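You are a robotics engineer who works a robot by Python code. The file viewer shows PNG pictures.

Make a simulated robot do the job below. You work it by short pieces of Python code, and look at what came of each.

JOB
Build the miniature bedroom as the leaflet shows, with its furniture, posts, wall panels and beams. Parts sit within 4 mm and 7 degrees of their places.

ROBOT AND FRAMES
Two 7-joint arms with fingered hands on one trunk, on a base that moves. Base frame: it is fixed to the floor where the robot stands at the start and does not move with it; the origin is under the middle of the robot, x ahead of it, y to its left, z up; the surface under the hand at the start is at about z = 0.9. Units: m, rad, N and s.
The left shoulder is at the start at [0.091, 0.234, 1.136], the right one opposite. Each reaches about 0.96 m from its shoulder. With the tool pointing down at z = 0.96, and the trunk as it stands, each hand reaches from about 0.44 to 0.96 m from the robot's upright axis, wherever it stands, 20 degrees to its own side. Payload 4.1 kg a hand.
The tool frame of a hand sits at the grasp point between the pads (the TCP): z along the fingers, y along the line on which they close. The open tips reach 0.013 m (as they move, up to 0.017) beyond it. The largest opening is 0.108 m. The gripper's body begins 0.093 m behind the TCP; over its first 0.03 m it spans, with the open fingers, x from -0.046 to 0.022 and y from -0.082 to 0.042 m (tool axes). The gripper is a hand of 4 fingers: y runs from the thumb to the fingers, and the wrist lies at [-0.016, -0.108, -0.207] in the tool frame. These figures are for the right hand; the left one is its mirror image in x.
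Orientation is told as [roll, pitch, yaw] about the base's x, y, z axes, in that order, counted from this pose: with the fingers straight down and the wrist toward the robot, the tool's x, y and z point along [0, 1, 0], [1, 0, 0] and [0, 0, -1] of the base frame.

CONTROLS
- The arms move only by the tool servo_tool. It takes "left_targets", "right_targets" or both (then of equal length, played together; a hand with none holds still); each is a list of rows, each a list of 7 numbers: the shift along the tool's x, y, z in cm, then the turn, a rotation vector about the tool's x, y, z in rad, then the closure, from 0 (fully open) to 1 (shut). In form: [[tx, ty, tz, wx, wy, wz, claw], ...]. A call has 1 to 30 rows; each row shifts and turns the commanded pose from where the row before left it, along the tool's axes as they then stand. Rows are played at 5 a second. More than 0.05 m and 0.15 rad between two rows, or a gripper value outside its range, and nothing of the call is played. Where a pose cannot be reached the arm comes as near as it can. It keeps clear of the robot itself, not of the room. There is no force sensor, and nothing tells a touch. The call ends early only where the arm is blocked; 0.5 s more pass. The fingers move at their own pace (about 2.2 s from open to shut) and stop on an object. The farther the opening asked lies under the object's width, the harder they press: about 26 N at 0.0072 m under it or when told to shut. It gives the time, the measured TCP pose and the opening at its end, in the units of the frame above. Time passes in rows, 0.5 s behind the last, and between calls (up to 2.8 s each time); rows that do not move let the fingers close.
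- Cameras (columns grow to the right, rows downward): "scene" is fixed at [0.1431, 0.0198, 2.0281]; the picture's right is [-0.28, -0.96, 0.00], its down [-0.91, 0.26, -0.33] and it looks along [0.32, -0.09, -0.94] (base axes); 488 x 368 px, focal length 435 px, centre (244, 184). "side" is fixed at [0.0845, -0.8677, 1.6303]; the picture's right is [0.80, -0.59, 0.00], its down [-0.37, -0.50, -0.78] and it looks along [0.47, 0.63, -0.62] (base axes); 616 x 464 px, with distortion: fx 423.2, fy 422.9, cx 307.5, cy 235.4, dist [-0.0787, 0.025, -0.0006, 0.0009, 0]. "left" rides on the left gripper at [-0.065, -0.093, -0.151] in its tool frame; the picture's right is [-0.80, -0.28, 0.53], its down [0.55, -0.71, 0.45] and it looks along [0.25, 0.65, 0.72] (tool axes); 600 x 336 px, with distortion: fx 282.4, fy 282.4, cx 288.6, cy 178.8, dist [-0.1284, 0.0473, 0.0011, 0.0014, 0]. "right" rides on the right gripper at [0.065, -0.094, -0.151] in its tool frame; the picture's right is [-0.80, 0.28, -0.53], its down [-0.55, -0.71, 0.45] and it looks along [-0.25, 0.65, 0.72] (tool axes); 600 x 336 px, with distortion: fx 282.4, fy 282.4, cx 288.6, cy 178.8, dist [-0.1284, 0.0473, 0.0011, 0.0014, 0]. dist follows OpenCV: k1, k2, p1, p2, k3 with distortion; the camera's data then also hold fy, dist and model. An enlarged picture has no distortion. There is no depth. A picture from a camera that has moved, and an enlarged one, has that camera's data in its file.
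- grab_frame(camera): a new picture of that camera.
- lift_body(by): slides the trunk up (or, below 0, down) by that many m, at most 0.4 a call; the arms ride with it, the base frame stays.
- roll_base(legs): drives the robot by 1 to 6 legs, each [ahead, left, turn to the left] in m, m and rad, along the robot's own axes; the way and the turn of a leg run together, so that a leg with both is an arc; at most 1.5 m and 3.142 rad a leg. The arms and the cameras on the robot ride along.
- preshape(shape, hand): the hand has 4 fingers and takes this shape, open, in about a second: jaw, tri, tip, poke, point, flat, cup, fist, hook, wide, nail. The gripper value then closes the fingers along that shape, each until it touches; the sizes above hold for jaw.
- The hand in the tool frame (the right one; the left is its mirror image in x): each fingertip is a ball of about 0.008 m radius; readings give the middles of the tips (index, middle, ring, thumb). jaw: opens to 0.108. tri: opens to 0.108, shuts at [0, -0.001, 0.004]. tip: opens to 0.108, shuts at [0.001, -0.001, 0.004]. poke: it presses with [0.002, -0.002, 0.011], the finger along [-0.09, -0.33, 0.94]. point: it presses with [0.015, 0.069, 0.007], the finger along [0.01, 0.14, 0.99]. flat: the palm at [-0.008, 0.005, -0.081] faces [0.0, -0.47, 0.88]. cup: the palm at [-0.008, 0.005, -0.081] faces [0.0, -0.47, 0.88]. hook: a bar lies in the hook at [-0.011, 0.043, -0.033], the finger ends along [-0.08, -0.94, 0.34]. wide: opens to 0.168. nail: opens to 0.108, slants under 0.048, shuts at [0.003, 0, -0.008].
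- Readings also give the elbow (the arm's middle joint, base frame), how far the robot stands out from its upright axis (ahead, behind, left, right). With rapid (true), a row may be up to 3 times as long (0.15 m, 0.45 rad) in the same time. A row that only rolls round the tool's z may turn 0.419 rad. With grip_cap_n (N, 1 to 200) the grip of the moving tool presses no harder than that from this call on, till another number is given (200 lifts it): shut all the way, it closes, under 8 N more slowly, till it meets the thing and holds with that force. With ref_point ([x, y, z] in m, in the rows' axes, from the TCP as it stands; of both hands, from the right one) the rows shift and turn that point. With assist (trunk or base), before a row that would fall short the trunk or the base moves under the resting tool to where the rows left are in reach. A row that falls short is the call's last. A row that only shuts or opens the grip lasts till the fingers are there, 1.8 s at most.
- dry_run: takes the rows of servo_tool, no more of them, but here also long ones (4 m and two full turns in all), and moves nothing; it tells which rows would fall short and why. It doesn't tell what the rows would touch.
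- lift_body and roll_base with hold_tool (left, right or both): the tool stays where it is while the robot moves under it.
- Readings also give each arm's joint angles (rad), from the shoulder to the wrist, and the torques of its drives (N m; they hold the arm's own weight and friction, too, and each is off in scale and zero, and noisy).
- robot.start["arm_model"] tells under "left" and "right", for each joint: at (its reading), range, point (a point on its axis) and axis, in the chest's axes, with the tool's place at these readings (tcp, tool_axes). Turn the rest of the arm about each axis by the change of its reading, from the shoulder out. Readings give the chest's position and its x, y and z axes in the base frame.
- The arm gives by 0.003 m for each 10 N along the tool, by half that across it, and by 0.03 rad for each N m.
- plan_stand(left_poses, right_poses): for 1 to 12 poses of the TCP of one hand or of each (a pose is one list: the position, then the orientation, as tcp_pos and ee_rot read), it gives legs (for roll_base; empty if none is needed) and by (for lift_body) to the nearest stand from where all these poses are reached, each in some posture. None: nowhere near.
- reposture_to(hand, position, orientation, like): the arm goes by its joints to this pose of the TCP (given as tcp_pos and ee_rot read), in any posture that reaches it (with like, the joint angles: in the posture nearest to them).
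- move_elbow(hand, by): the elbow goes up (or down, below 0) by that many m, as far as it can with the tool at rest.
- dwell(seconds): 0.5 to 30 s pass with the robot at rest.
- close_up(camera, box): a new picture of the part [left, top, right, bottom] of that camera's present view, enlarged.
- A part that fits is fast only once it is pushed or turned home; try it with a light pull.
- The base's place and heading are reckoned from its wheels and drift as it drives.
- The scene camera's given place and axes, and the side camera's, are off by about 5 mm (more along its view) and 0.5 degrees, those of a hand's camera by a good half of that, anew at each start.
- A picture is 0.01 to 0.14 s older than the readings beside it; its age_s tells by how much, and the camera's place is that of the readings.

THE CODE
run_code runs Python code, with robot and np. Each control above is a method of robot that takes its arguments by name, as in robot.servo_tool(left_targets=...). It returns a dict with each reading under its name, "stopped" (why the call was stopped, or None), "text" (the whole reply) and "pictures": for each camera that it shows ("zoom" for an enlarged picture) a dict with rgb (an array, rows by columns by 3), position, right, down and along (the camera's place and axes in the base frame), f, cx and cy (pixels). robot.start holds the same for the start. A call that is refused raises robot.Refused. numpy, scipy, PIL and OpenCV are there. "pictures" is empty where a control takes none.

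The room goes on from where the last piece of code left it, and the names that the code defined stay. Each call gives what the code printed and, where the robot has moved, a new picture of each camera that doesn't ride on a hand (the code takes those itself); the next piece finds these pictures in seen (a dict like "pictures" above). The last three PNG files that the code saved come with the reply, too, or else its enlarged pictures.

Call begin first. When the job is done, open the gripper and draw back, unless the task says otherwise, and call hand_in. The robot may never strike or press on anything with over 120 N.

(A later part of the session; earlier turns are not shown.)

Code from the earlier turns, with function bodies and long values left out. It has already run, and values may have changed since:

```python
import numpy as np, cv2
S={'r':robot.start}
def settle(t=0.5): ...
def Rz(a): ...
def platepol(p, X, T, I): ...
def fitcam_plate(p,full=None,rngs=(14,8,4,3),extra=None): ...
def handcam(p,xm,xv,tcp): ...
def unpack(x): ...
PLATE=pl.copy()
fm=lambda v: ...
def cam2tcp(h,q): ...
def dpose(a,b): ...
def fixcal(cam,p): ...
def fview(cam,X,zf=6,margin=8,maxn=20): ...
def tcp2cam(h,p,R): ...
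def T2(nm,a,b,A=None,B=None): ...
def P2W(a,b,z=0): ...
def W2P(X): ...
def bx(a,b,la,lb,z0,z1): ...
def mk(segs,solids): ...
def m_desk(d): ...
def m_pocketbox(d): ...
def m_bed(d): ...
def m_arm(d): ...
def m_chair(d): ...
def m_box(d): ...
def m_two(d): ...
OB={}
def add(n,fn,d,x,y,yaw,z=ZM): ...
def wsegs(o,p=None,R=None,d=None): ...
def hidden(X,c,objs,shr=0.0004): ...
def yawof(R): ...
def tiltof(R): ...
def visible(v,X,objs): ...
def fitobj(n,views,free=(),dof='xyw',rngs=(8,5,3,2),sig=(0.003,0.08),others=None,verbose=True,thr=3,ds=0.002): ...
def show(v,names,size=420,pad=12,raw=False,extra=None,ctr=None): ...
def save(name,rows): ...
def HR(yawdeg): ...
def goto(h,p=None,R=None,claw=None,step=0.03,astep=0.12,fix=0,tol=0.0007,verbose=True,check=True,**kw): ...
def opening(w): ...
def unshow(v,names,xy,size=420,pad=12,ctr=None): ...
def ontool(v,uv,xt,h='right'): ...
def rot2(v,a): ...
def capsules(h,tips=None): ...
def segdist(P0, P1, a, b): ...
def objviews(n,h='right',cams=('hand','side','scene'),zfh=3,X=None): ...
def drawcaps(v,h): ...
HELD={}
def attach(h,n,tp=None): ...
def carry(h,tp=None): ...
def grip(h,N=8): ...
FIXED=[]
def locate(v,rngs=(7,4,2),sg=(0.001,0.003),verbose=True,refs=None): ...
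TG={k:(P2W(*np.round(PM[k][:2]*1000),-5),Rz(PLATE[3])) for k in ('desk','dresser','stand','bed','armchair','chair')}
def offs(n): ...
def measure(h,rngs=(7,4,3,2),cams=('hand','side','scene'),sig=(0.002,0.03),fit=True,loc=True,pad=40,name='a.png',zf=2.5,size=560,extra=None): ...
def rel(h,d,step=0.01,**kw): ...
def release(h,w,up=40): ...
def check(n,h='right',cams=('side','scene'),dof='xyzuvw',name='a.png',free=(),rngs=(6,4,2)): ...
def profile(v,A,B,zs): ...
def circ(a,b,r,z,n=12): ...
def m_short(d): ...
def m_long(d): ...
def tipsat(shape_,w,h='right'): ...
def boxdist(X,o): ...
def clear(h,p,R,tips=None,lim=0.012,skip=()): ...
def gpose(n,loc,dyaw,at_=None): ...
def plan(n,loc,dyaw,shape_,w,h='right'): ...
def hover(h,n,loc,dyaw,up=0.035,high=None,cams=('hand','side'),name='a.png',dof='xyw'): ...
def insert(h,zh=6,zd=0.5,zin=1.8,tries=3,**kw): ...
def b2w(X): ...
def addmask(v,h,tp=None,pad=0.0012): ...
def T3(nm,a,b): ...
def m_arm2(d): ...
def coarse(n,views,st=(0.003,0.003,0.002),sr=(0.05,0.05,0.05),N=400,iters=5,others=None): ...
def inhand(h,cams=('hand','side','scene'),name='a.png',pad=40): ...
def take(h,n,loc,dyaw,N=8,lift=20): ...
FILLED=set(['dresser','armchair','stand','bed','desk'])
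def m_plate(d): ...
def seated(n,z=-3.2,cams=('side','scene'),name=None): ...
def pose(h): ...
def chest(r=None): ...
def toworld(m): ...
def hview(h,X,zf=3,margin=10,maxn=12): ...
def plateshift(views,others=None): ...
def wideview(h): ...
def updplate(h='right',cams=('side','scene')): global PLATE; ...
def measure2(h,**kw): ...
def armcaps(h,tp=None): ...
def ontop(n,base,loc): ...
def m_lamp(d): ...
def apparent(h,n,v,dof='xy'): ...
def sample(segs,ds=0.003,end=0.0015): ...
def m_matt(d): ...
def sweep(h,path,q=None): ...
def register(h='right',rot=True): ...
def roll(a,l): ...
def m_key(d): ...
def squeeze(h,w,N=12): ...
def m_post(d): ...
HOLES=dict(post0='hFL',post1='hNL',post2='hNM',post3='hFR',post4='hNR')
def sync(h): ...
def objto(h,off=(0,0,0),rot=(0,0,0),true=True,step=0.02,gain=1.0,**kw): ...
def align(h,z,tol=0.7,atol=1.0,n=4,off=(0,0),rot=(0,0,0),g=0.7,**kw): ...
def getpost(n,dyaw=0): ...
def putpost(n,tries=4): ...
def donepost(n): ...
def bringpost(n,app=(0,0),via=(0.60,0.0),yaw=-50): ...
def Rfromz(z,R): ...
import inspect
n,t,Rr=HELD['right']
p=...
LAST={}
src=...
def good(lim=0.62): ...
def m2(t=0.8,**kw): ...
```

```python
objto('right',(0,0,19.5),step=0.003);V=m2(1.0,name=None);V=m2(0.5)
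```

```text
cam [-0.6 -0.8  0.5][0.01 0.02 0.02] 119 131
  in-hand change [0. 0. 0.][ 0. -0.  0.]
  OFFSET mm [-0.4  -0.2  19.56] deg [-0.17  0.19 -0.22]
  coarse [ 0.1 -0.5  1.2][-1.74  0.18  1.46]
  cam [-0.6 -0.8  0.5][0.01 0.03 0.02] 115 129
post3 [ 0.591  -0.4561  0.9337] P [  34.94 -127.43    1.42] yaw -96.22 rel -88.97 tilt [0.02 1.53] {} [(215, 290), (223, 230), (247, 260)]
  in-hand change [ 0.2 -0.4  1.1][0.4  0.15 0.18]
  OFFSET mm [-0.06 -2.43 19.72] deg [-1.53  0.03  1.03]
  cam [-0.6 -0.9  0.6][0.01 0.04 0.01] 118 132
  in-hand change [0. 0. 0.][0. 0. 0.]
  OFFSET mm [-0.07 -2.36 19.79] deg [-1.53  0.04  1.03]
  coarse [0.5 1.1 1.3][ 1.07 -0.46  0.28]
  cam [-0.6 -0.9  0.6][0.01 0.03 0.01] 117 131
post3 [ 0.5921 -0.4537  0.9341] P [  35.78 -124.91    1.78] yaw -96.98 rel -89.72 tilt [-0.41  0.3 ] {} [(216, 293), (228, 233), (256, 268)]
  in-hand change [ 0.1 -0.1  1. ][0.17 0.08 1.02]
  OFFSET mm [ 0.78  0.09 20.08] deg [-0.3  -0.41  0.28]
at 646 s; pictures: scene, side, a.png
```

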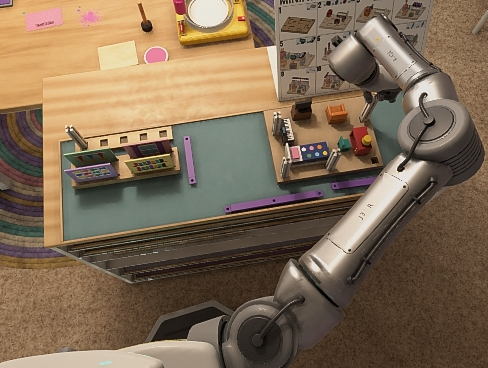

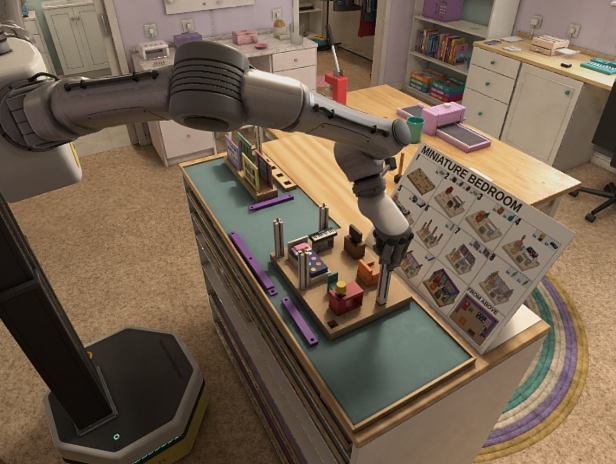

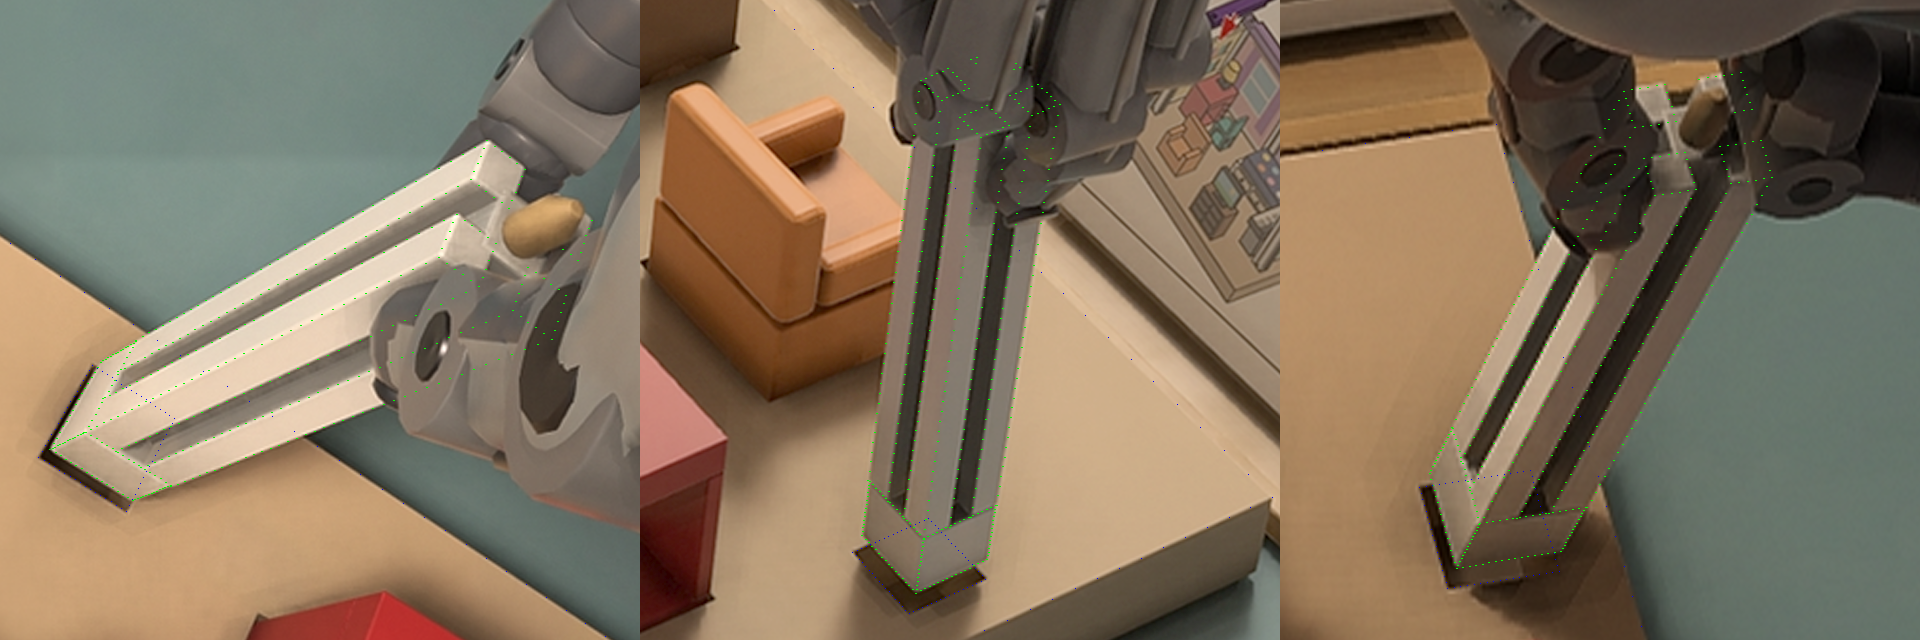

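```python
rel('right',(-0.4,0.8,-3),step=0.002);settle(0.5);rel('right',(0,0,-4),step=0.001);V=m2(0.5)
```

```text
cam [0.1 0.  0.9][ 0.1   0.02 -0.01] 96 125
  in-hand change [0. 0. 0.][-0. -0. -0.]
  OFFSET mm [ 0.33  0.52 13.09] deg [-0.2  -0.4   0.25]
  coarse [ 0.1 -0.1  1. ][-0.34  0.38  1.02]
  cam [0.1 0.  0.8][ 0.08  0.05 -0.01] 93 124
post3 [ 0.5916 -0.4536  0.9271] P [  35.2  -124.82   -5.21] yaw -96.93 rel -89.68 tilt [-0.28  0.31] {} [(208, 278), (206, 214), (236, 252)]
  in-hand change [ 0.2 -0.2  0.9][0.34 0.23 0.93]
  OFFSET mm [ 0.2   0.18 13.09] deg [-0.31 -0.28  0.32]
at 649 s; pictures: scene, side, a.png
```

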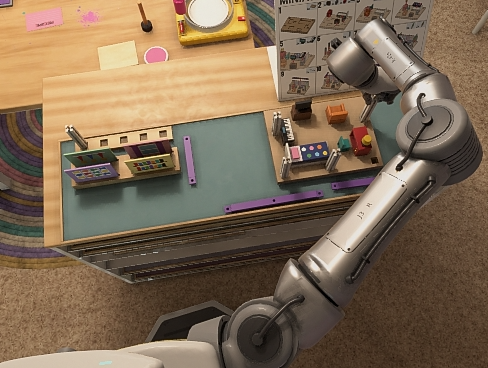

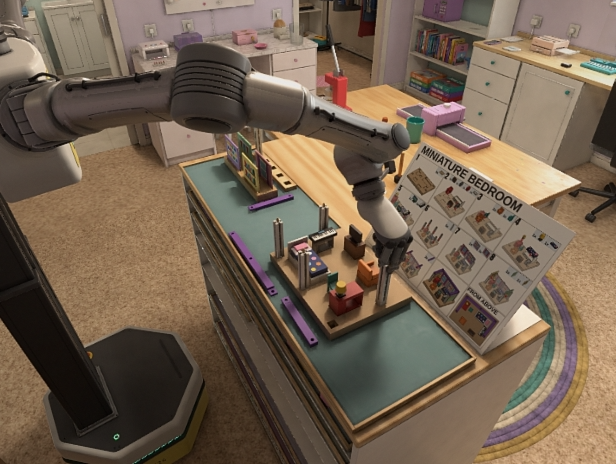

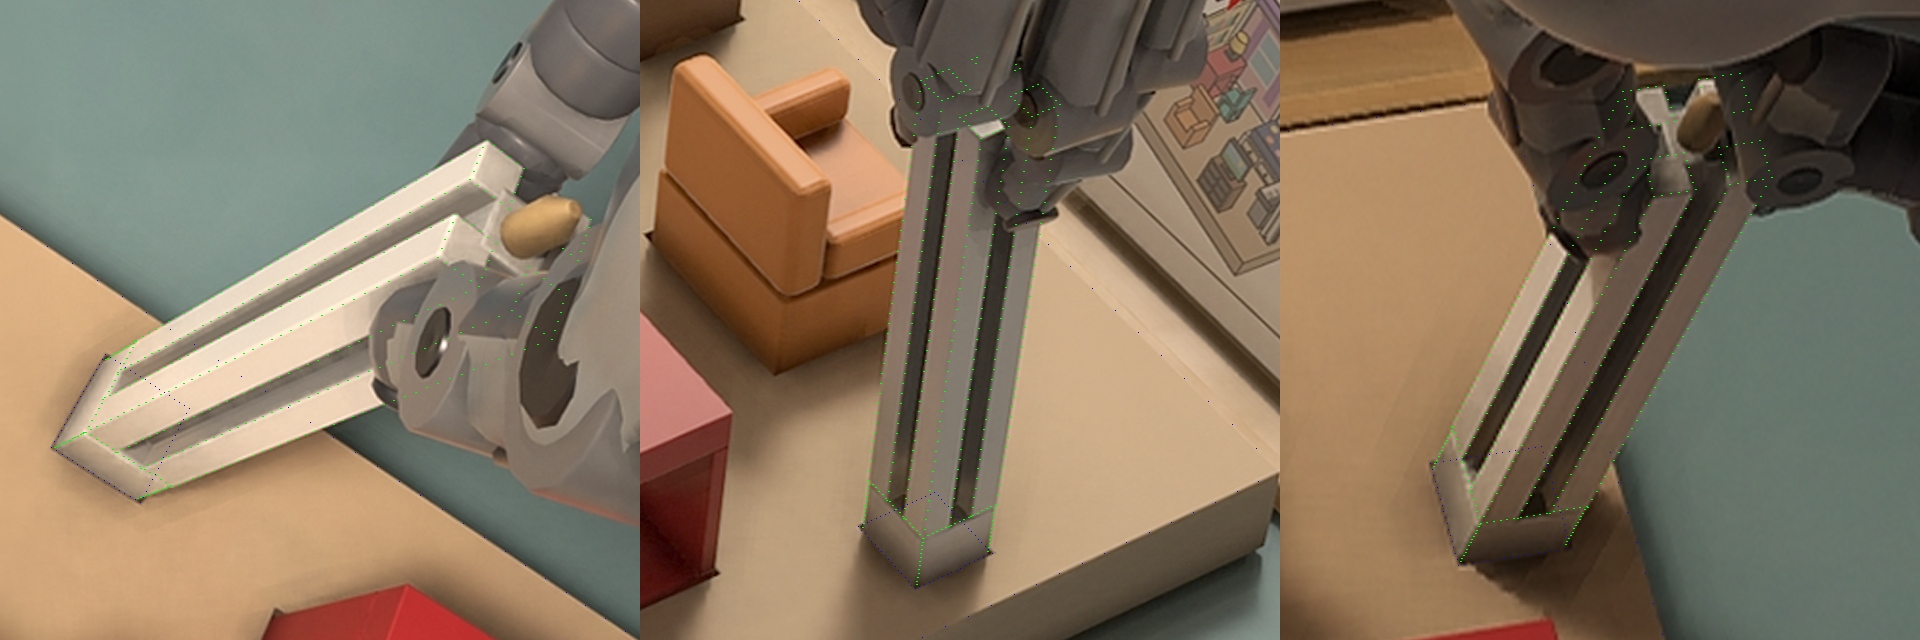

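```python
def seatpost():
    n=HELD['right'][0]
    objto('right',(0,0,3.5),step=0.002,gain=0.5);V=m2(0.5,name=None)
    e,a=offs(n)
    if e[2]<6:
        objto('right',(0,0,-1),step=0.002,gain=0.5)
    return m2(0.5)
V=seatpost()
```

```text
cam [-1.  -0.9  0.2][ 0.02  0.02 -0.02] 90 109
  in-hand change [0. 0. 0.][ 0.  0. -0.]
  OFFSET mm [ 0.7  -0.09  3.57] deg [-0.39 -0.31  0.34]
  coarse [-0.1  0.1  0.4][0.21 0.17 0.38]
  cam [-1.  -0.9  0.2][ 0.02  0.01 -0.02] 92 108
post3 [ 0.5917 -0.4536  0.9177] P [  35.34 -124.8   -14.59] yaw -96.8 rel -89.54 tilt [-0.06  0.17] {} [(178, 258), (195, 205), (227, 241)]
  in-hand change [-0.1  0.   0.2][ 0.05 -0.06  0.26]
  OFFSET mm [0.34 0.2  3.7 ] deg [-0.17 -0.06  0.46]
  cam [-1.4 -0.9  1.8][ 0.03  0.02 -0.08] 86 97
  in-hand change [ 0. -0.  0.][ 0. -0. -0.]
  OFFSET mm [-0.15  0.23 -0.44] deg [-0.15 -0.13  0.45]
  coarse [0.1 0.2 1.4][-0.31  0.12  0.47]
  cam [-1.4 -0.8  1.8][ 0.02  0.01 -0.08] 88 104
post3 [ 0.5913 -0.4535  0.914 ] P [  34.92 -124.74  -18.33] yaw -96.91 rel -89.65 tilt [-0.16  0.25] {} [(197, 257), (194, 198), (221, 230)]
  in-hand change [ 0.2 -0.2  1. ][0.26 0.09 0.57]
  OFFSET mm [-0.08  0.26 -0.03] deg [-0.25 -0.16  0.35]
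at 653 s; pictures: scene, side, a.png
```

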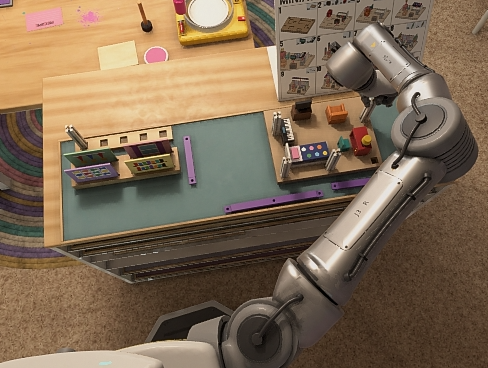

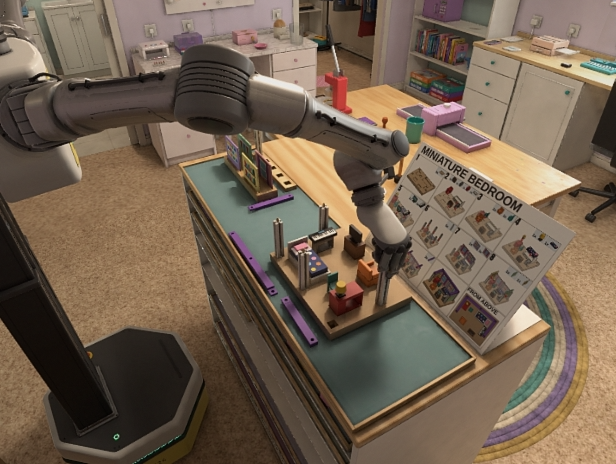

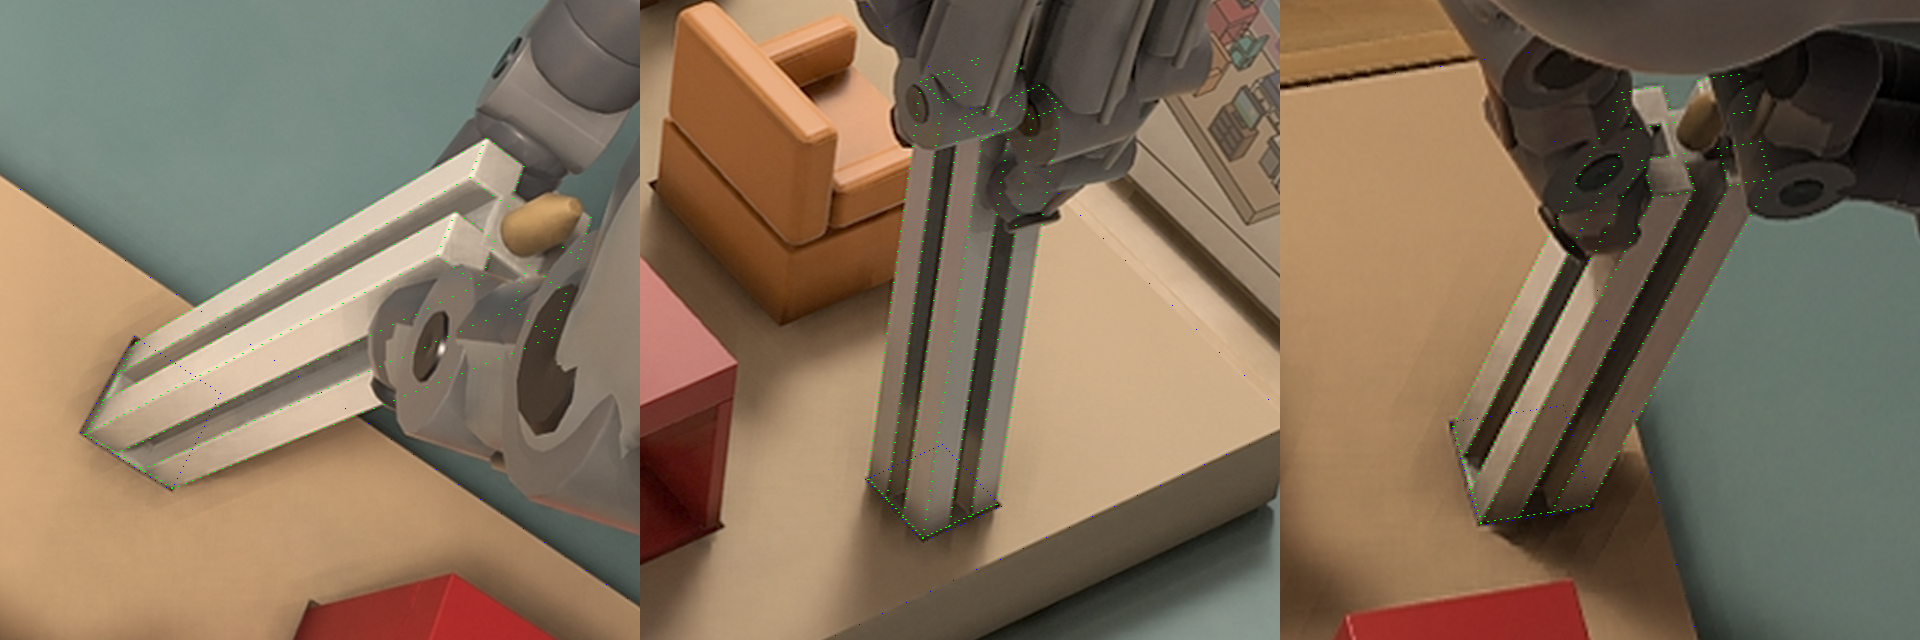

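```python
def donepost(n):
    release('right',34,85)
    goto('right',[0.62,-0.02,1.14],HR(-7.3))
    V=check(n,name='b.png',rngs=(4,3,2));FIXED.append(n);FILLED.add(HOLES[n])
donepost('post3');V=updplate()
OB['post4']['p']=OB['post4']['p']+Rz(PLATE[3])@np.array([0,0.002,0])
getpost('post4')
```

```text
open 0.0351
right [ 0.6191 -0.0173  1.1369] yaw -7.1 err [-0.9  2.7 -3.1][-0.4   0.05  0.2 ] w 0.0351 q [ 1.94  1.26 -1.95  2.02 -1.95  0.96 -1.71]
post3 [ 0.5925 -0.4525  0.9128] P [  35.95 -123.66  -19.49] yaw -97.05 rel -89.8 tilt [-0.13 -0.09] {} [(279, 282), (0, 0)]
  OFFSET mm [ 0.95  1.34 -1.2 ] deg [ 0.09 -0.13  0.2 ]
plate [ 0.5723 -0.325   0.9323] P [-0.11  0.26  0.  ] yaw -7.24 rel 0.02 tilt [0. 0.] {} [(114, 117), (49, 49)]
  coarse [-0.2  1.1  0. ][ 0.23 -0.25 -0.13]
post4 [0.7428 0.3123 0.91  ] P [ 88.82 653.78 -22.3 ] yaw -6.56 rel 0.68 tilt [-0.21 -0.26] {} [(213, 219), (332, 346)]
right [0.7399 0.312  1.1011] yaw -6.4 err [-2.9 -0.3  1.1][-0.24  0.43  0.2 ] w 0.0351 q [ 1.85  0.36 -1.76  1.19 -1.77  1.08 -1.7 ]
right [0.7421 0.3118 1.0604] yaw -6.2 err [-0.8 -0.5  1.4][-0.36  0.39  0.37] w 0.0351 q [ 1.8   0.33 -1.79  1.16 -1.82  1.04 -1.67]
post4 [0.743  0.3126 0.91  ] P [ 88.98 654.1  -22.3 ] yaw -6.56 rel 0.68 tilt [-0.21 -0.26] {} [(233, 329), (265, 294)]
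  moved [0.2 0.3 0. ]
post4 [0.7428 0.3128 0.91  ] P [ 88.75 654.28 -22.3 ] yaw -6.56 rel 0.68 tilt [-0.21 -0.26] {} [(239, 332)]
apparent [-0.2133  0.213   0.    ]
right [0.7429 0.3123 1.0259] yaw -6.2 err [ 0.1 -0.5  1.9][-0.36  0.39  0.37] w 0.0351 q [ 1.76  0.29 -1.81  1.13 -1.86  1.01 -1.64]
w 0.017 [[0.4, 16.7, 3.4], [-9.7, -4.3, -49.5], [-27.1, -8.6, -59.1], [-0.8, -17.8, 3.4]]
w 0.0095 [[1.1, 10.5, 3.4], [-8.5, -4.2, -57.9], [-26.7, -6.9, -65.7], [1.6, -10.1, 2.6]]
0.009 [[0.0011, 0.0105, 0.0034], [-0.0087, -0.0039, -0.0564], [-0.0272, -0.0069, -0.0654], [0.0016, -0.0101, 0.0026]]
  coarse [-0.7 -4.   0.5][-4.57  0.58 -1.04]
post4 [0.7416 0.3025 0.946 ] P [ 88.84 643.86  13.72] yaw -7.5 rel -0.26 tilt [0.08 4.46] {} [(227, 270), (302, 334)]
  rel [ -8.9548   0.0547 114.9144]
at 676 s; pictures: scene, side, b.png, a.png
```

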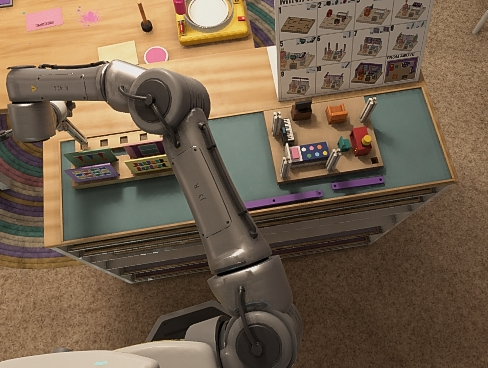

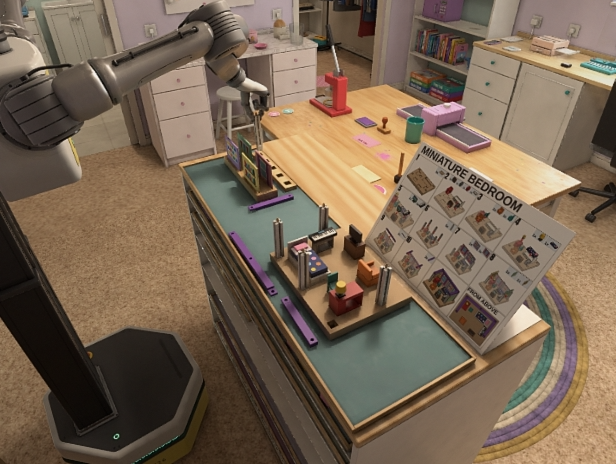

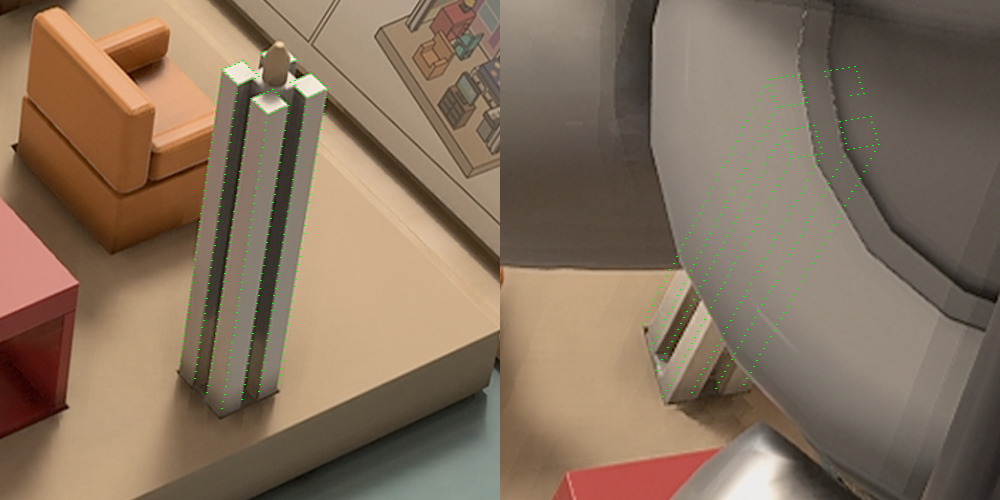

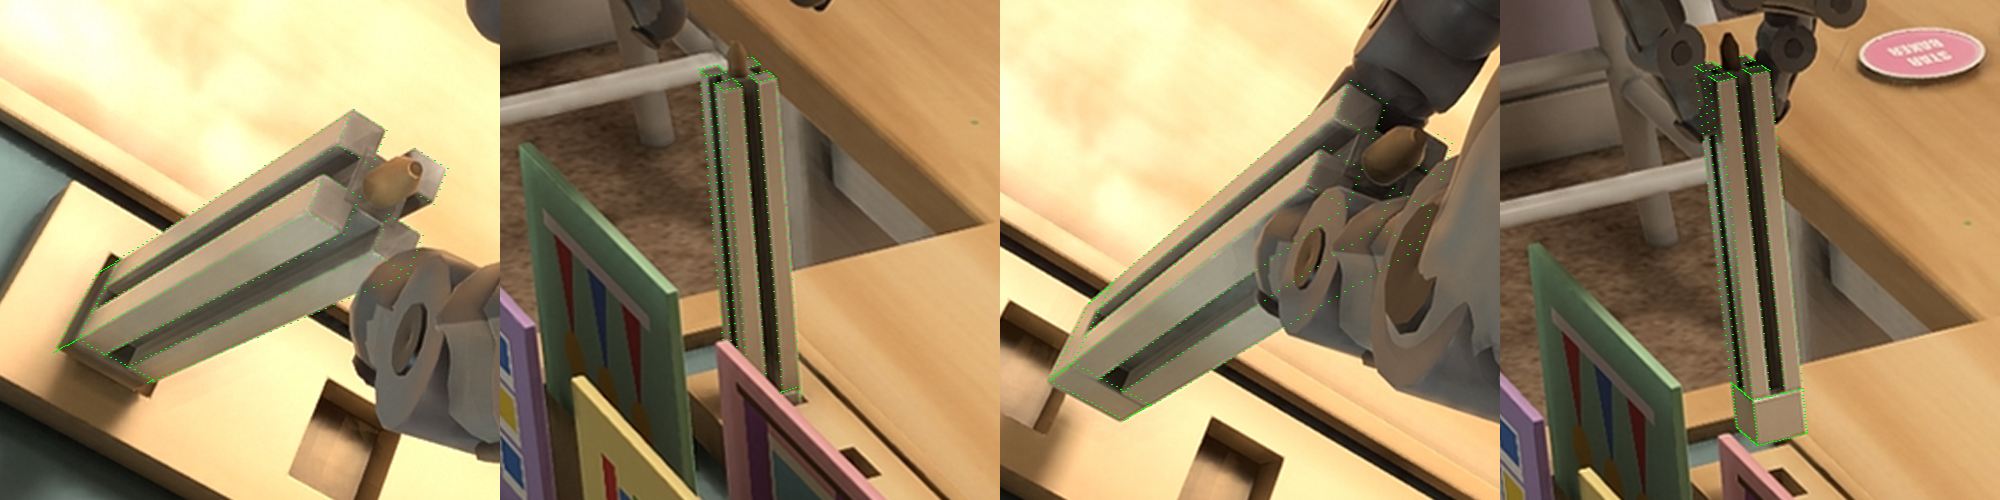

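```python
OB['post3']['p'],OB['post3']['R']=TG['post3'][0].copy(),TG['post3'][1].copy()
V=check('post3',name='b.png',rngs=(4,3,2))
squeeze('right',4);settle(1.0)
V=inhand('right',cams=('hand','side'))
n,t,Rr=HELD['right']
for z in (165,110,32,0):
    po=TG[n][0]+[0,0,z/1000];R=TG[n][1]@Rr.T;p=po-R@t
    print(z,p,clear('right',p,R,lim=0.06,skip=[n]))
sweep('right',[([0.74,0.31,1.17],-7),([0.6,0,1.205],-50),(p+[0,0,0.165],-97),(p,-97)])
```

```text
post3 [ 0.591  -0.4538  0.914 ] P [  34.69 -125.37  -18.31] yaw -97.12 rel -89.88 tilt [-0.02  0.03] {} [(289, 294), (323, 334)]
  OFFSET mm [-0.31 -0.37 -0.01] deg [-0.03 -0.02  0.12]
w 0.0087 [[2.4, 9.8, 4.1], [-9.2, -2.7, -63.2], [-27.5, -5.0, -71.7], [0.4, -10.2, 1.6]]
  coarse [-1.4  0.6  0.1][-0.39  1.88  4.11]
post4 [0.7382 0.3024 0.9462] P [ 85.49 643.37  13.84] yaw -4.23 rel 3.01 tilt [1.81 5.04] {} [(249, 278), (291, 331)]
  rel [ -9.288   -3.3153 114.7136]
165 [ 0.4673 -0.4379  1.1942] {}
110 [ 0.4673 -0.4379  1.1392] {}
32 [ 0.4673 -0.4379  1.0612] {'lamp': (47.3, 't3')}
0 [ 0.4673 -0.4379  1.0292] {'desk': (43.0, 't3'), 'lamp': (23.6, 't3')}
[0.74, 0.31, 1.17] -7 [ 1.92  0.41 -1.71  1.18 -1.7   1.15 -1.78]
[0.6, 0, 1.205] -50 [ 2.08  1.08 -1.91  1.93 -1.68  1.48 -1.09]
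[ 0.4673 -0.4379  1.1942] -97 [ 2.1   1.92 -2.15  1.7  -1.93  1.63 -1.38]
[ 0.4673 -0.4379  1.0292] -97 [ 1.79  1.71 -2.35  1.67 -1.93  1.19 -1.05]
at 679 s; pictures: scene, side, b.png, a.png
```

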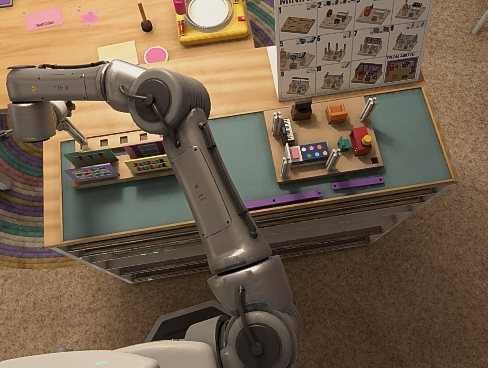

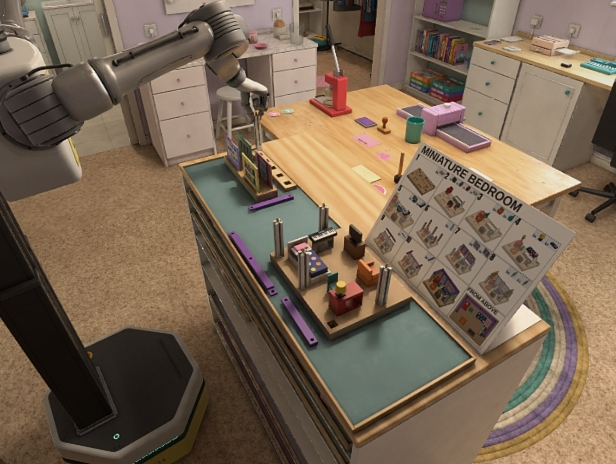

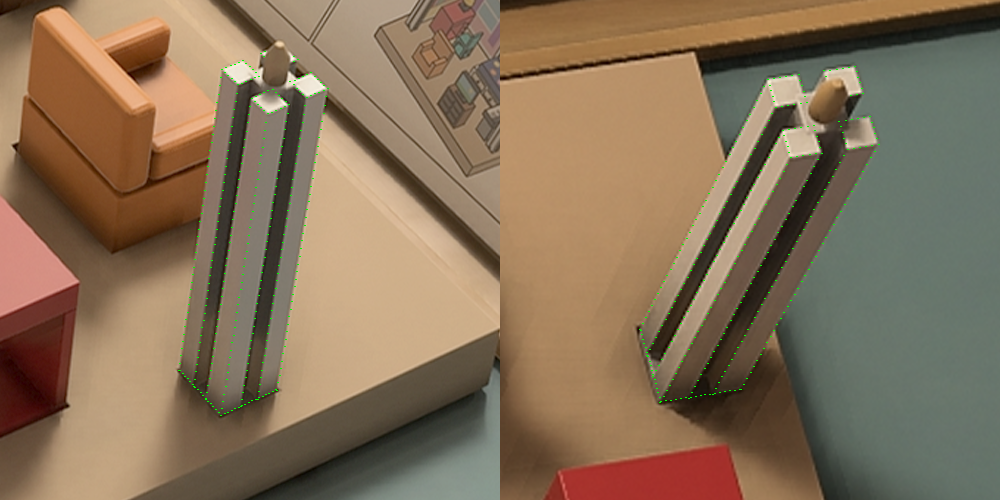

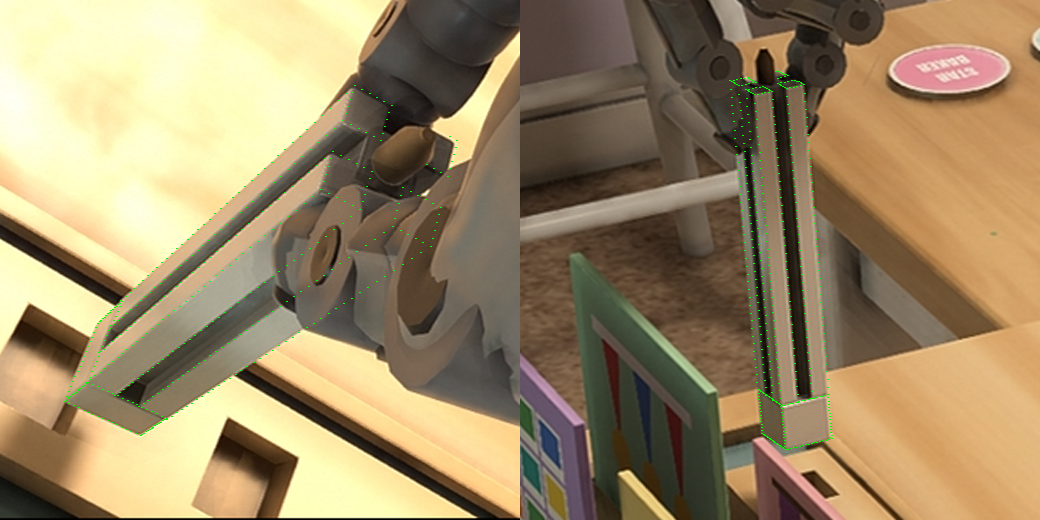

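```python
print(W2P(OB['lamp']['p']),OB['lamp']['d'])
V=bringpost('post4');print(good())
```

```text
[-55.3971 -96.0284  40.8875] {'l': np.float64(15.861071096285995), 'fh': 7, 'r1': 9.4, 'r0': 12.1, 'z0': 18.4, 'h': np.float64(34.56800187585786)}
right [ 0.5995 -0.0004  1.206 ] yaw -49.6 err [-0.5 -0.4  1. ][ 0.04 -0.04  0.38] w 0.0079 q [ 2.1   1.08 -1.93  1.93 -1.67  1.47 -1.09]
right [ 0.4713 -0.4398  1.1937] yaw -99.1 err [ 4.  -1.9 -0.5][0.07 0.01 0.28] w 0.0084 q [ 2.04  1.95 -2.06  1.76 -1.98  1.63 -1.28]
right [ 0.4694 -0.4383  1.138 ] yaw -99.0 err [ 2.1 -0.4 -1.2][0.1  0.18 0.33] w 0.0084 q [ 1.93  1.91 -2.12  1.78 -1.99  1.5  -1.17]
  cam [-1.4 -1.3  0.2][ 0.17 -0.12 -0.03] 459 585
  in-hand change [0. 0. 0.][-0. -0.  0.]
  OFFSET mm [  2.38  -0.72 109.05] deg [0.13 0.03 0.31]
  coarse [ 0.4 -0.9  1.3][-0.08  0.66 -0.5 ]
  cam [-1.4 -1.3  0.1][ 0.17 -0.12 -0.04] 458 582
post4 [ 0.4692 -0.4398  1.0237] P [ -87.9  -126.8    91.44] yaw -98.32 rel -91.08 tilt [ 0.66 -0.1 ] {} [(184, 272), (210, 229), (175, 183)]
  in-hand change [-0.1  0.   0.6][ 0.05 -0.    0.89]
  OFFSET mm [  2.1   -1.8  109.73] deg [ 0.09  0.66 -1.08]
  cam [-0.8 -1.4  0. ][ 0.15 -0.15  0.04] 404 560
  in-hand change [0. 0. 0.][-0.  0.  0.]
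  OFFSET mm [ 0.   -0.24 33.06] deg [-0.17 -0.27 -0.15]
  coarse [-0.1 -0.4  0.6][-0.77  0.16  0.39]
  cam [-0.8 -1.4  0. ][ 0.14 -0.15  0.04] 402 559
post4 [ 0.467  -0.439   0.9467] P [ -90.14 -126.37   14.36] yaw -97.77 rel -90.53 tilt [-0.28  0.63] {} [(216, 273), (208, 216), (137, 146)]
  in-hand change [-0.1 -0.2  1. ][0.27 0.06 0.8 ]
  OFFSET mm [-0.14 -1.37 32.66] deg [-0.62 -0.29 -0.53]
True
at 691 s; pictures: scene, side, a.png
```

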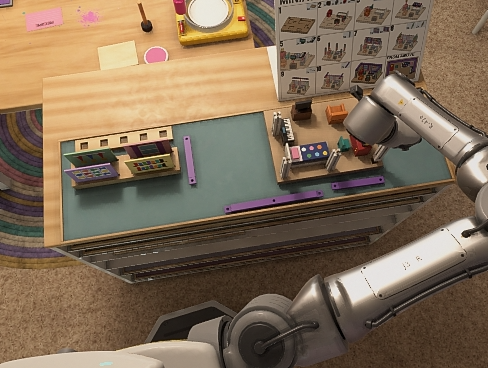

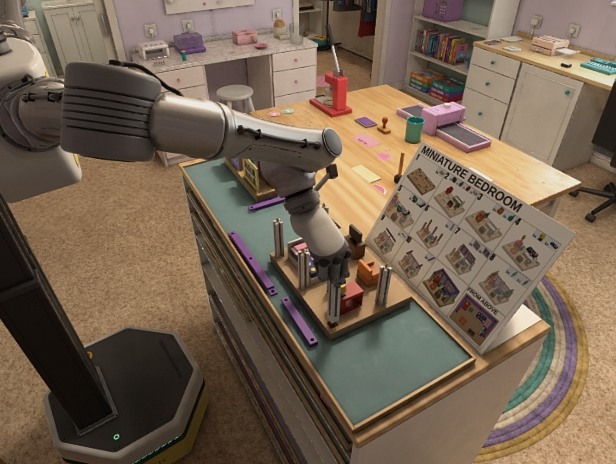

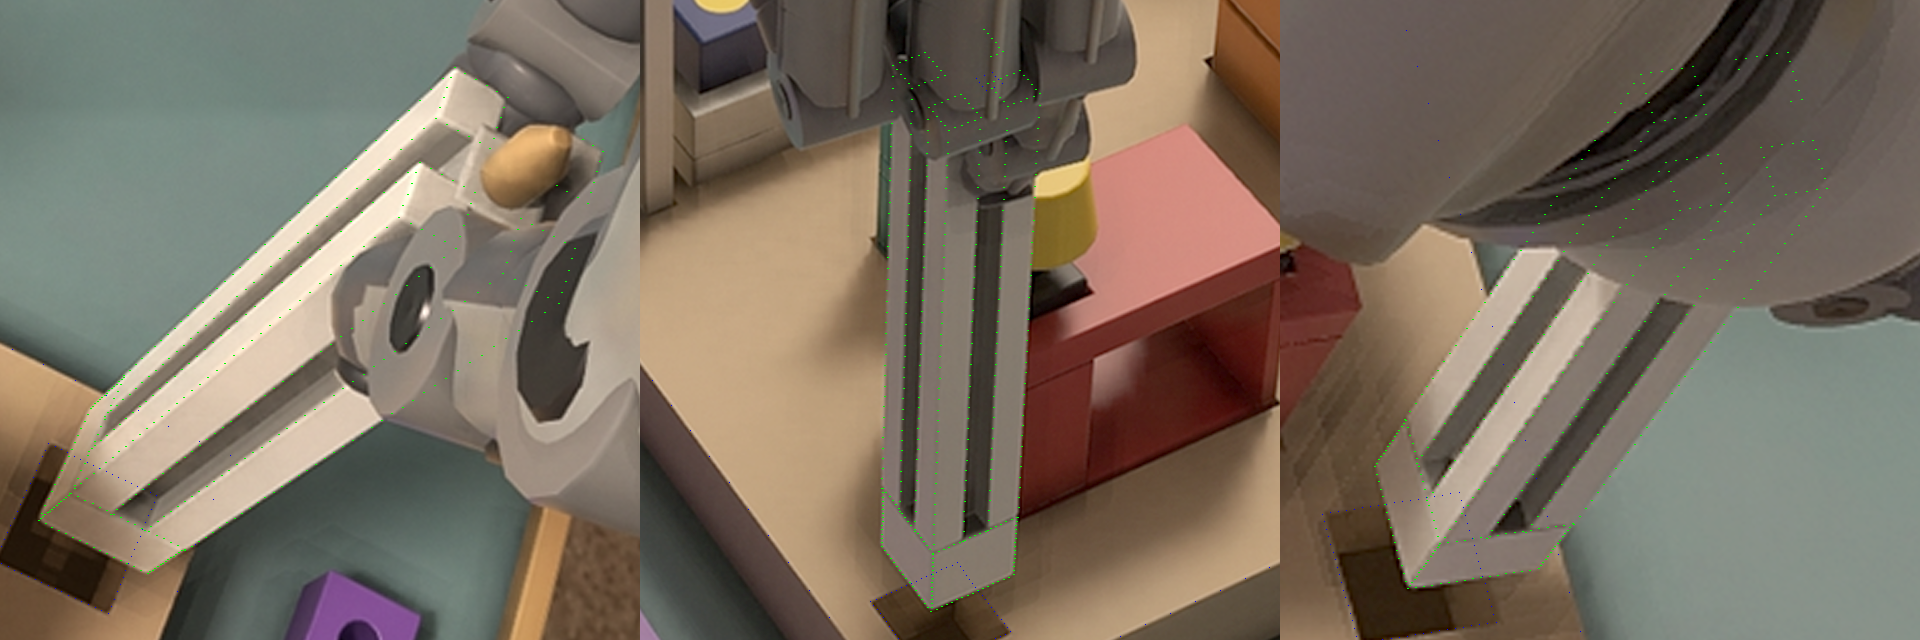

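```python
objto('right',(0,0,19.5),step=0.003,gain=0.8);V=m2(1.0,name=None);e1=offs('post4');V=m2(0.5);e2=offs('post4')
```

```text
cam [-1.6 -0.8  1.4][ 0.09 -0.09  0.01] 388 546
  in-hand change [0. 0. 0.][ 0.  0. -0.]
  OFFSET mm [ 0.37  0.14 21.06] deg [0.01 0.27 0.05]
  coarse [0.2 0.5 0.9][ 0.18 -0.05  0.48]
  cam [-1.6 -0.8  1.4][ 0.1  -0.08  0.01] 391 547
post4 [ 0.4679 -0.4367  0.935 ] P [ -89.51 -123.96    2.72] yaw -97.13 rel -89.89 tilt [ 0.22 -0.49] {} [(206, 256), (208, 210), (158, 165)]
  in-hand change [-0.1 -0.1  1. ][0.25 0.02 0.44]
  OFFSET mm [ 0.49  1.04 21.01] deg [0.49 0.22 0.11]
  cam [-1.5 -0.7  1.5][ 0.11 -0.07  0.02] 395 547
  in-hand change [0. 0. 0.][0. 0. 0.]
  OFFSET mm [ 0.51  1.03 21.04] deg [0.49 0.22 0.11]
  coarse [0.1 0.2 1.1][-0.06 -0.02  0.93]
  cam [-1.5 -0.7  1.4][ 0.1  -0.08  0.01] 394 546
post4 [ 0.468  -0.4366  0.935 ] P [ -89.49 -123.85    2.7 ] yaw -97.05 rel -89.81 tilt [ 0.19 -0.6 ] {} [(209, 263), (206, 210), (157, 163)]
  in-hand change [-0.2 -0.   1.1][ 0.09 -0.01  0.86]
  OFFSET mm [ 0.51  1.15 20.99] deg [0.6  0.19 0.19]
at 694 s; pictures: scene, side, a.png
```

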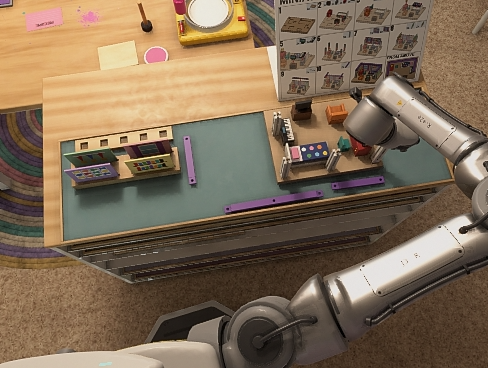

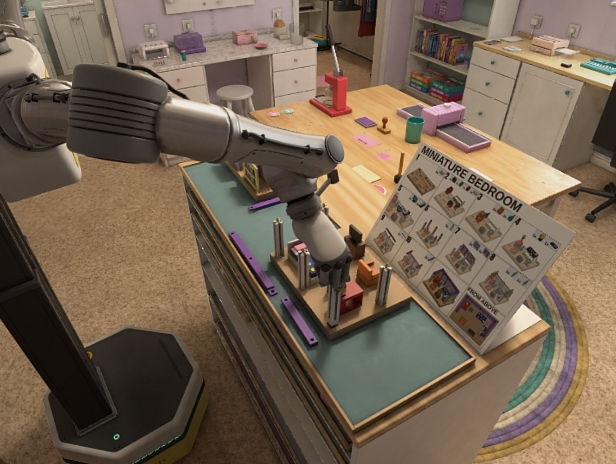

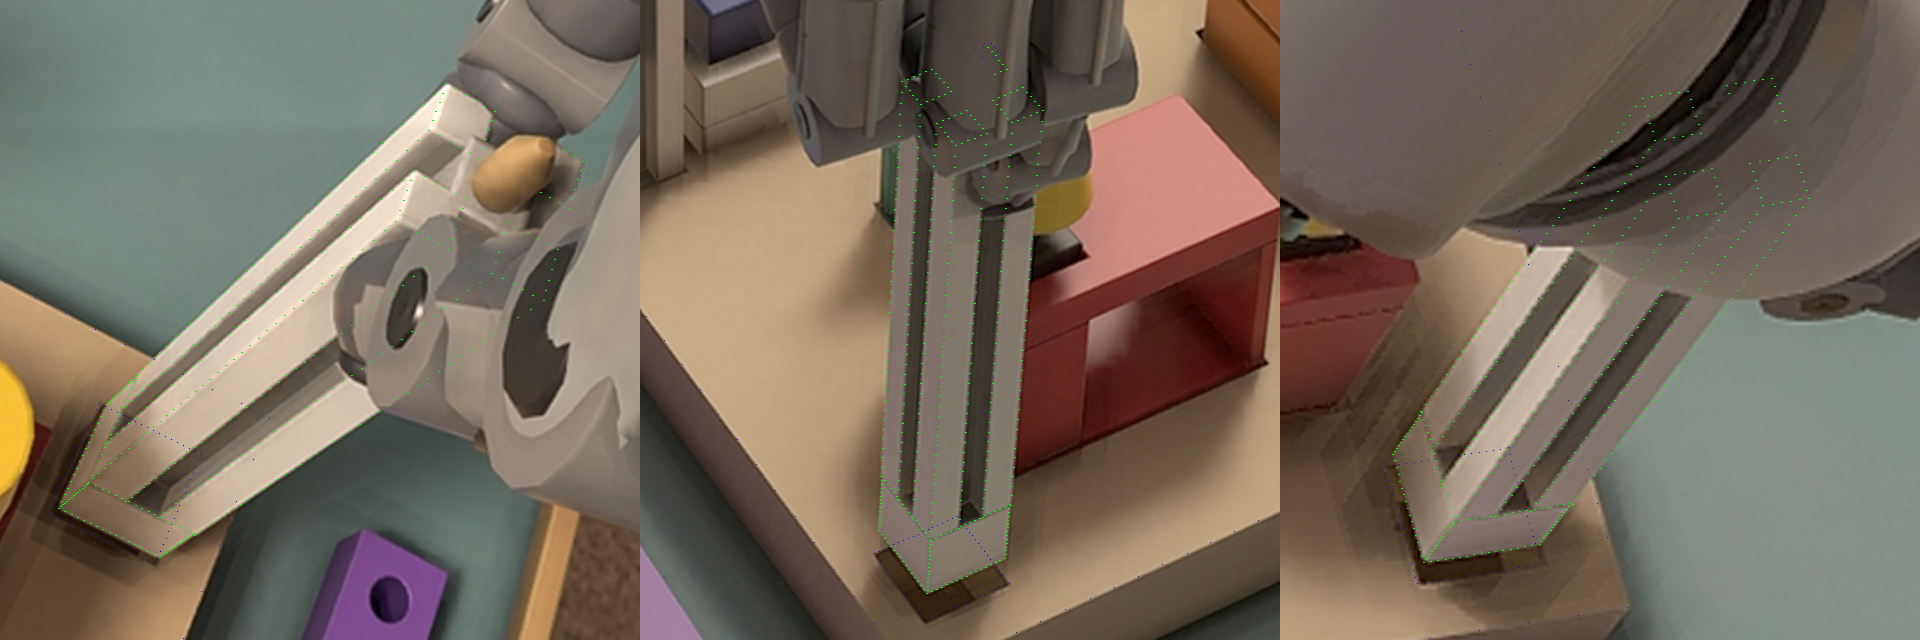

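```python
rel('right',(-0.6,-1.3,-3),step=0.002);V=m2(0.8,name=None);e,a=offs('post4')
if np.abs(e[:2]-[-0.1,-0.15]).max()<0.6:
    rel('right',(-0.1-e[0]*0.5,-0.1-e[1]*0.5,13-e[2]),step=0.001)
V=m2(0.5)
```

```text
cam [-0.9 -1.3  0. ][ 0.14 -0.04  0.05] 386 543
  in-hand change [0. 0. 0.][-0.  0. -0.]
  OFFSET mm [-0.42 -0.4  18.17] deg [0.59 0.18 0.21]
  coarse [-0.  -0.4  0.8][-1.47  0.37  1.5 ]
  cam [-0.9 -1.3  0.1][ 0.15 -0.04  0.05] 385 547
post4 [ 0.4665 -0.4399  0.9319] P [ -90.56 -127.3    -0.37] yaw -95.6 rel -88.36 tilt [0.31 0.58] {} [(156, 268), (205, 208), (143, 160)]
  in-hand change [-0.  -0.2  1.1][0.34 0.05 0.09]
  OFFSET mm [-0.56 -2.3  17.93] deg [-0.57  0.32  1.64]
  cam [-0.9 -1.3  0. ][ 0.14 -0.04  0.06] 388 538
  in-hand change [0. 0. 0.][ 0.  0. -0.]
  OFFSET mm [-0.56 -2.34 17.88] deg [-0.58  0.32  1.65]
  coarse [0.8 0.4 0.9][ 0.46 -0.49  1.77]
  cam [-0.9 -1.3  0. ][ 0.15 -0.04  0.06] 382 537
post4 [ 0.4678 -0.4391  0.9322] P [ -89.32 -126.32   -0.11] yaw -94.56 rel -87.32 tilt [-0.18  0.01] {} [(198, 265), (201, 206), (150, 160)]
  in-hand change [-0.1  0.1  0.6][-0.01  0.05  0.75]
  OFFSET mm [ 0.68 -1.32 18.19] deg [-0.01 -0.18  2.68]
at 696 s; pictures: scene, side, a.png
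```

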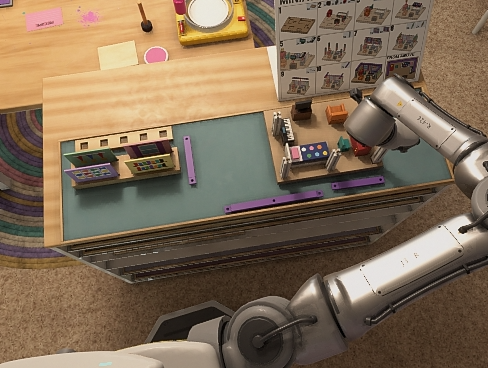

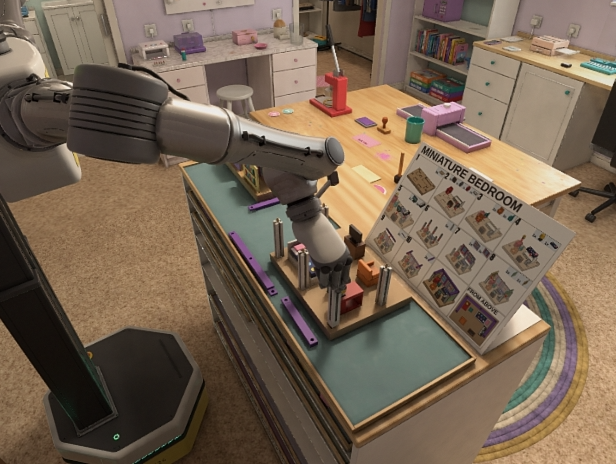

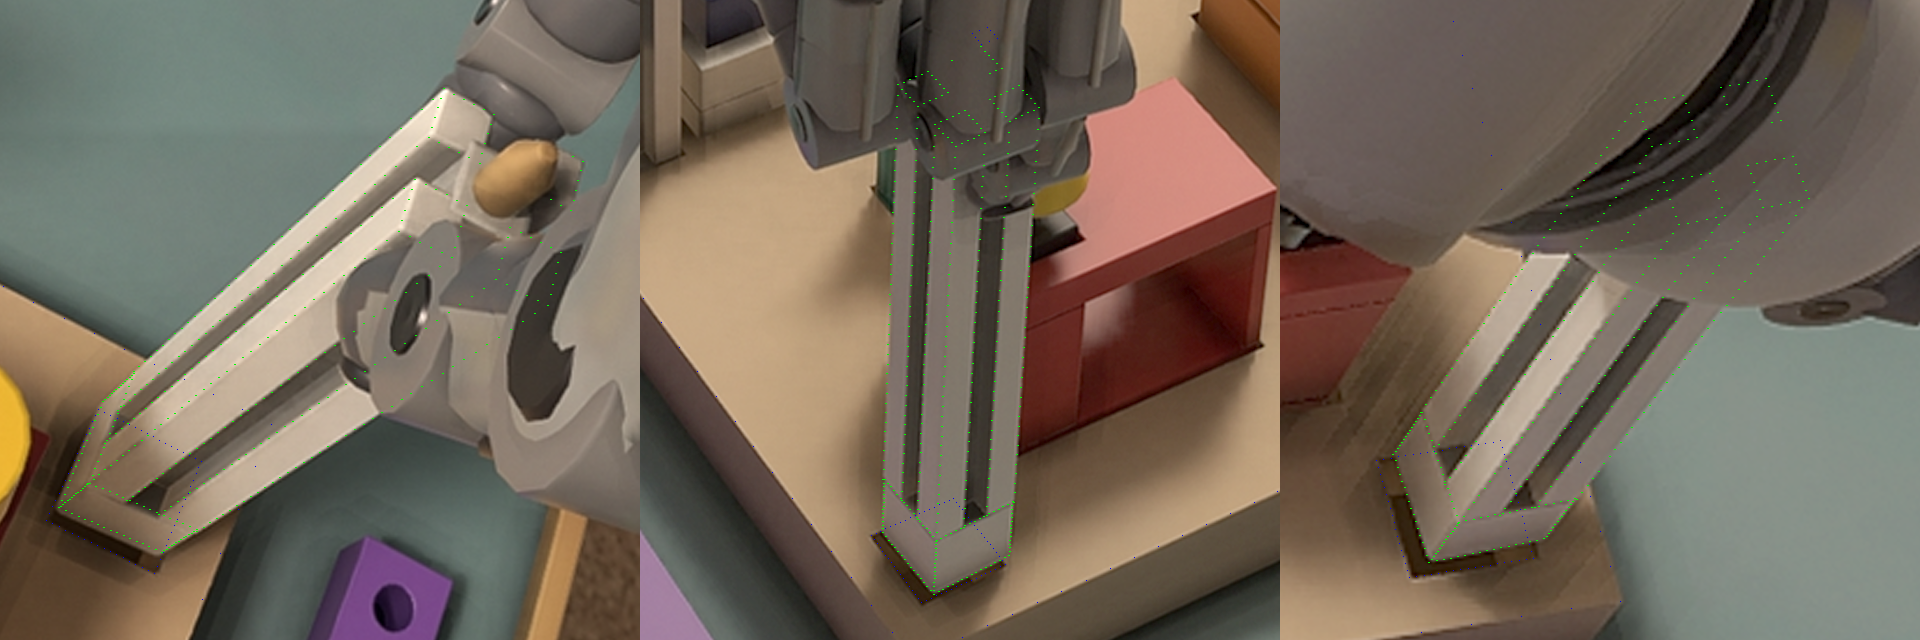

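```python
objto('right',(0.1,0.0,17.5),step=0.002,gain=0.8);settle(0.5);rel('right',(0,0,-4),step=0.001);V=m2(0.5)
```

```text
cam [-1.3 -0.   0.5][ 0.19 -0.15 -0.  ] 383 523
  in-hand change [-0.  0.  0.][-0. -0.  0.]
  OFFSET mm [ 0.31 -0.85 13.48] deg [ 0.03 -0.09  0.7 ]
  coarse [-0.1  0.6  1.4][-0.02  0.24 -0.72]
  cam [-1.3 -0.1  0.5][ 0.19 -0.14  0.01] 389 529
post4 [ 0.4669 -0.4379  0.9277] P [ -90.36 -125.22   -4.59] yaw -98.41 rel -91.17 tilt [ 0.15 -0.27] {} [(207, 247), (181, 187), (155, 161)]
  in-hand change [-0.3 -0.2  1.2][ 0.19 -0.04  1.18]
  OFFSET mm [-0.36 -0.22 13.71] deg [ 0.26  0.15 -1.17]
at 699 s; pictures: scene, side, a.png
```

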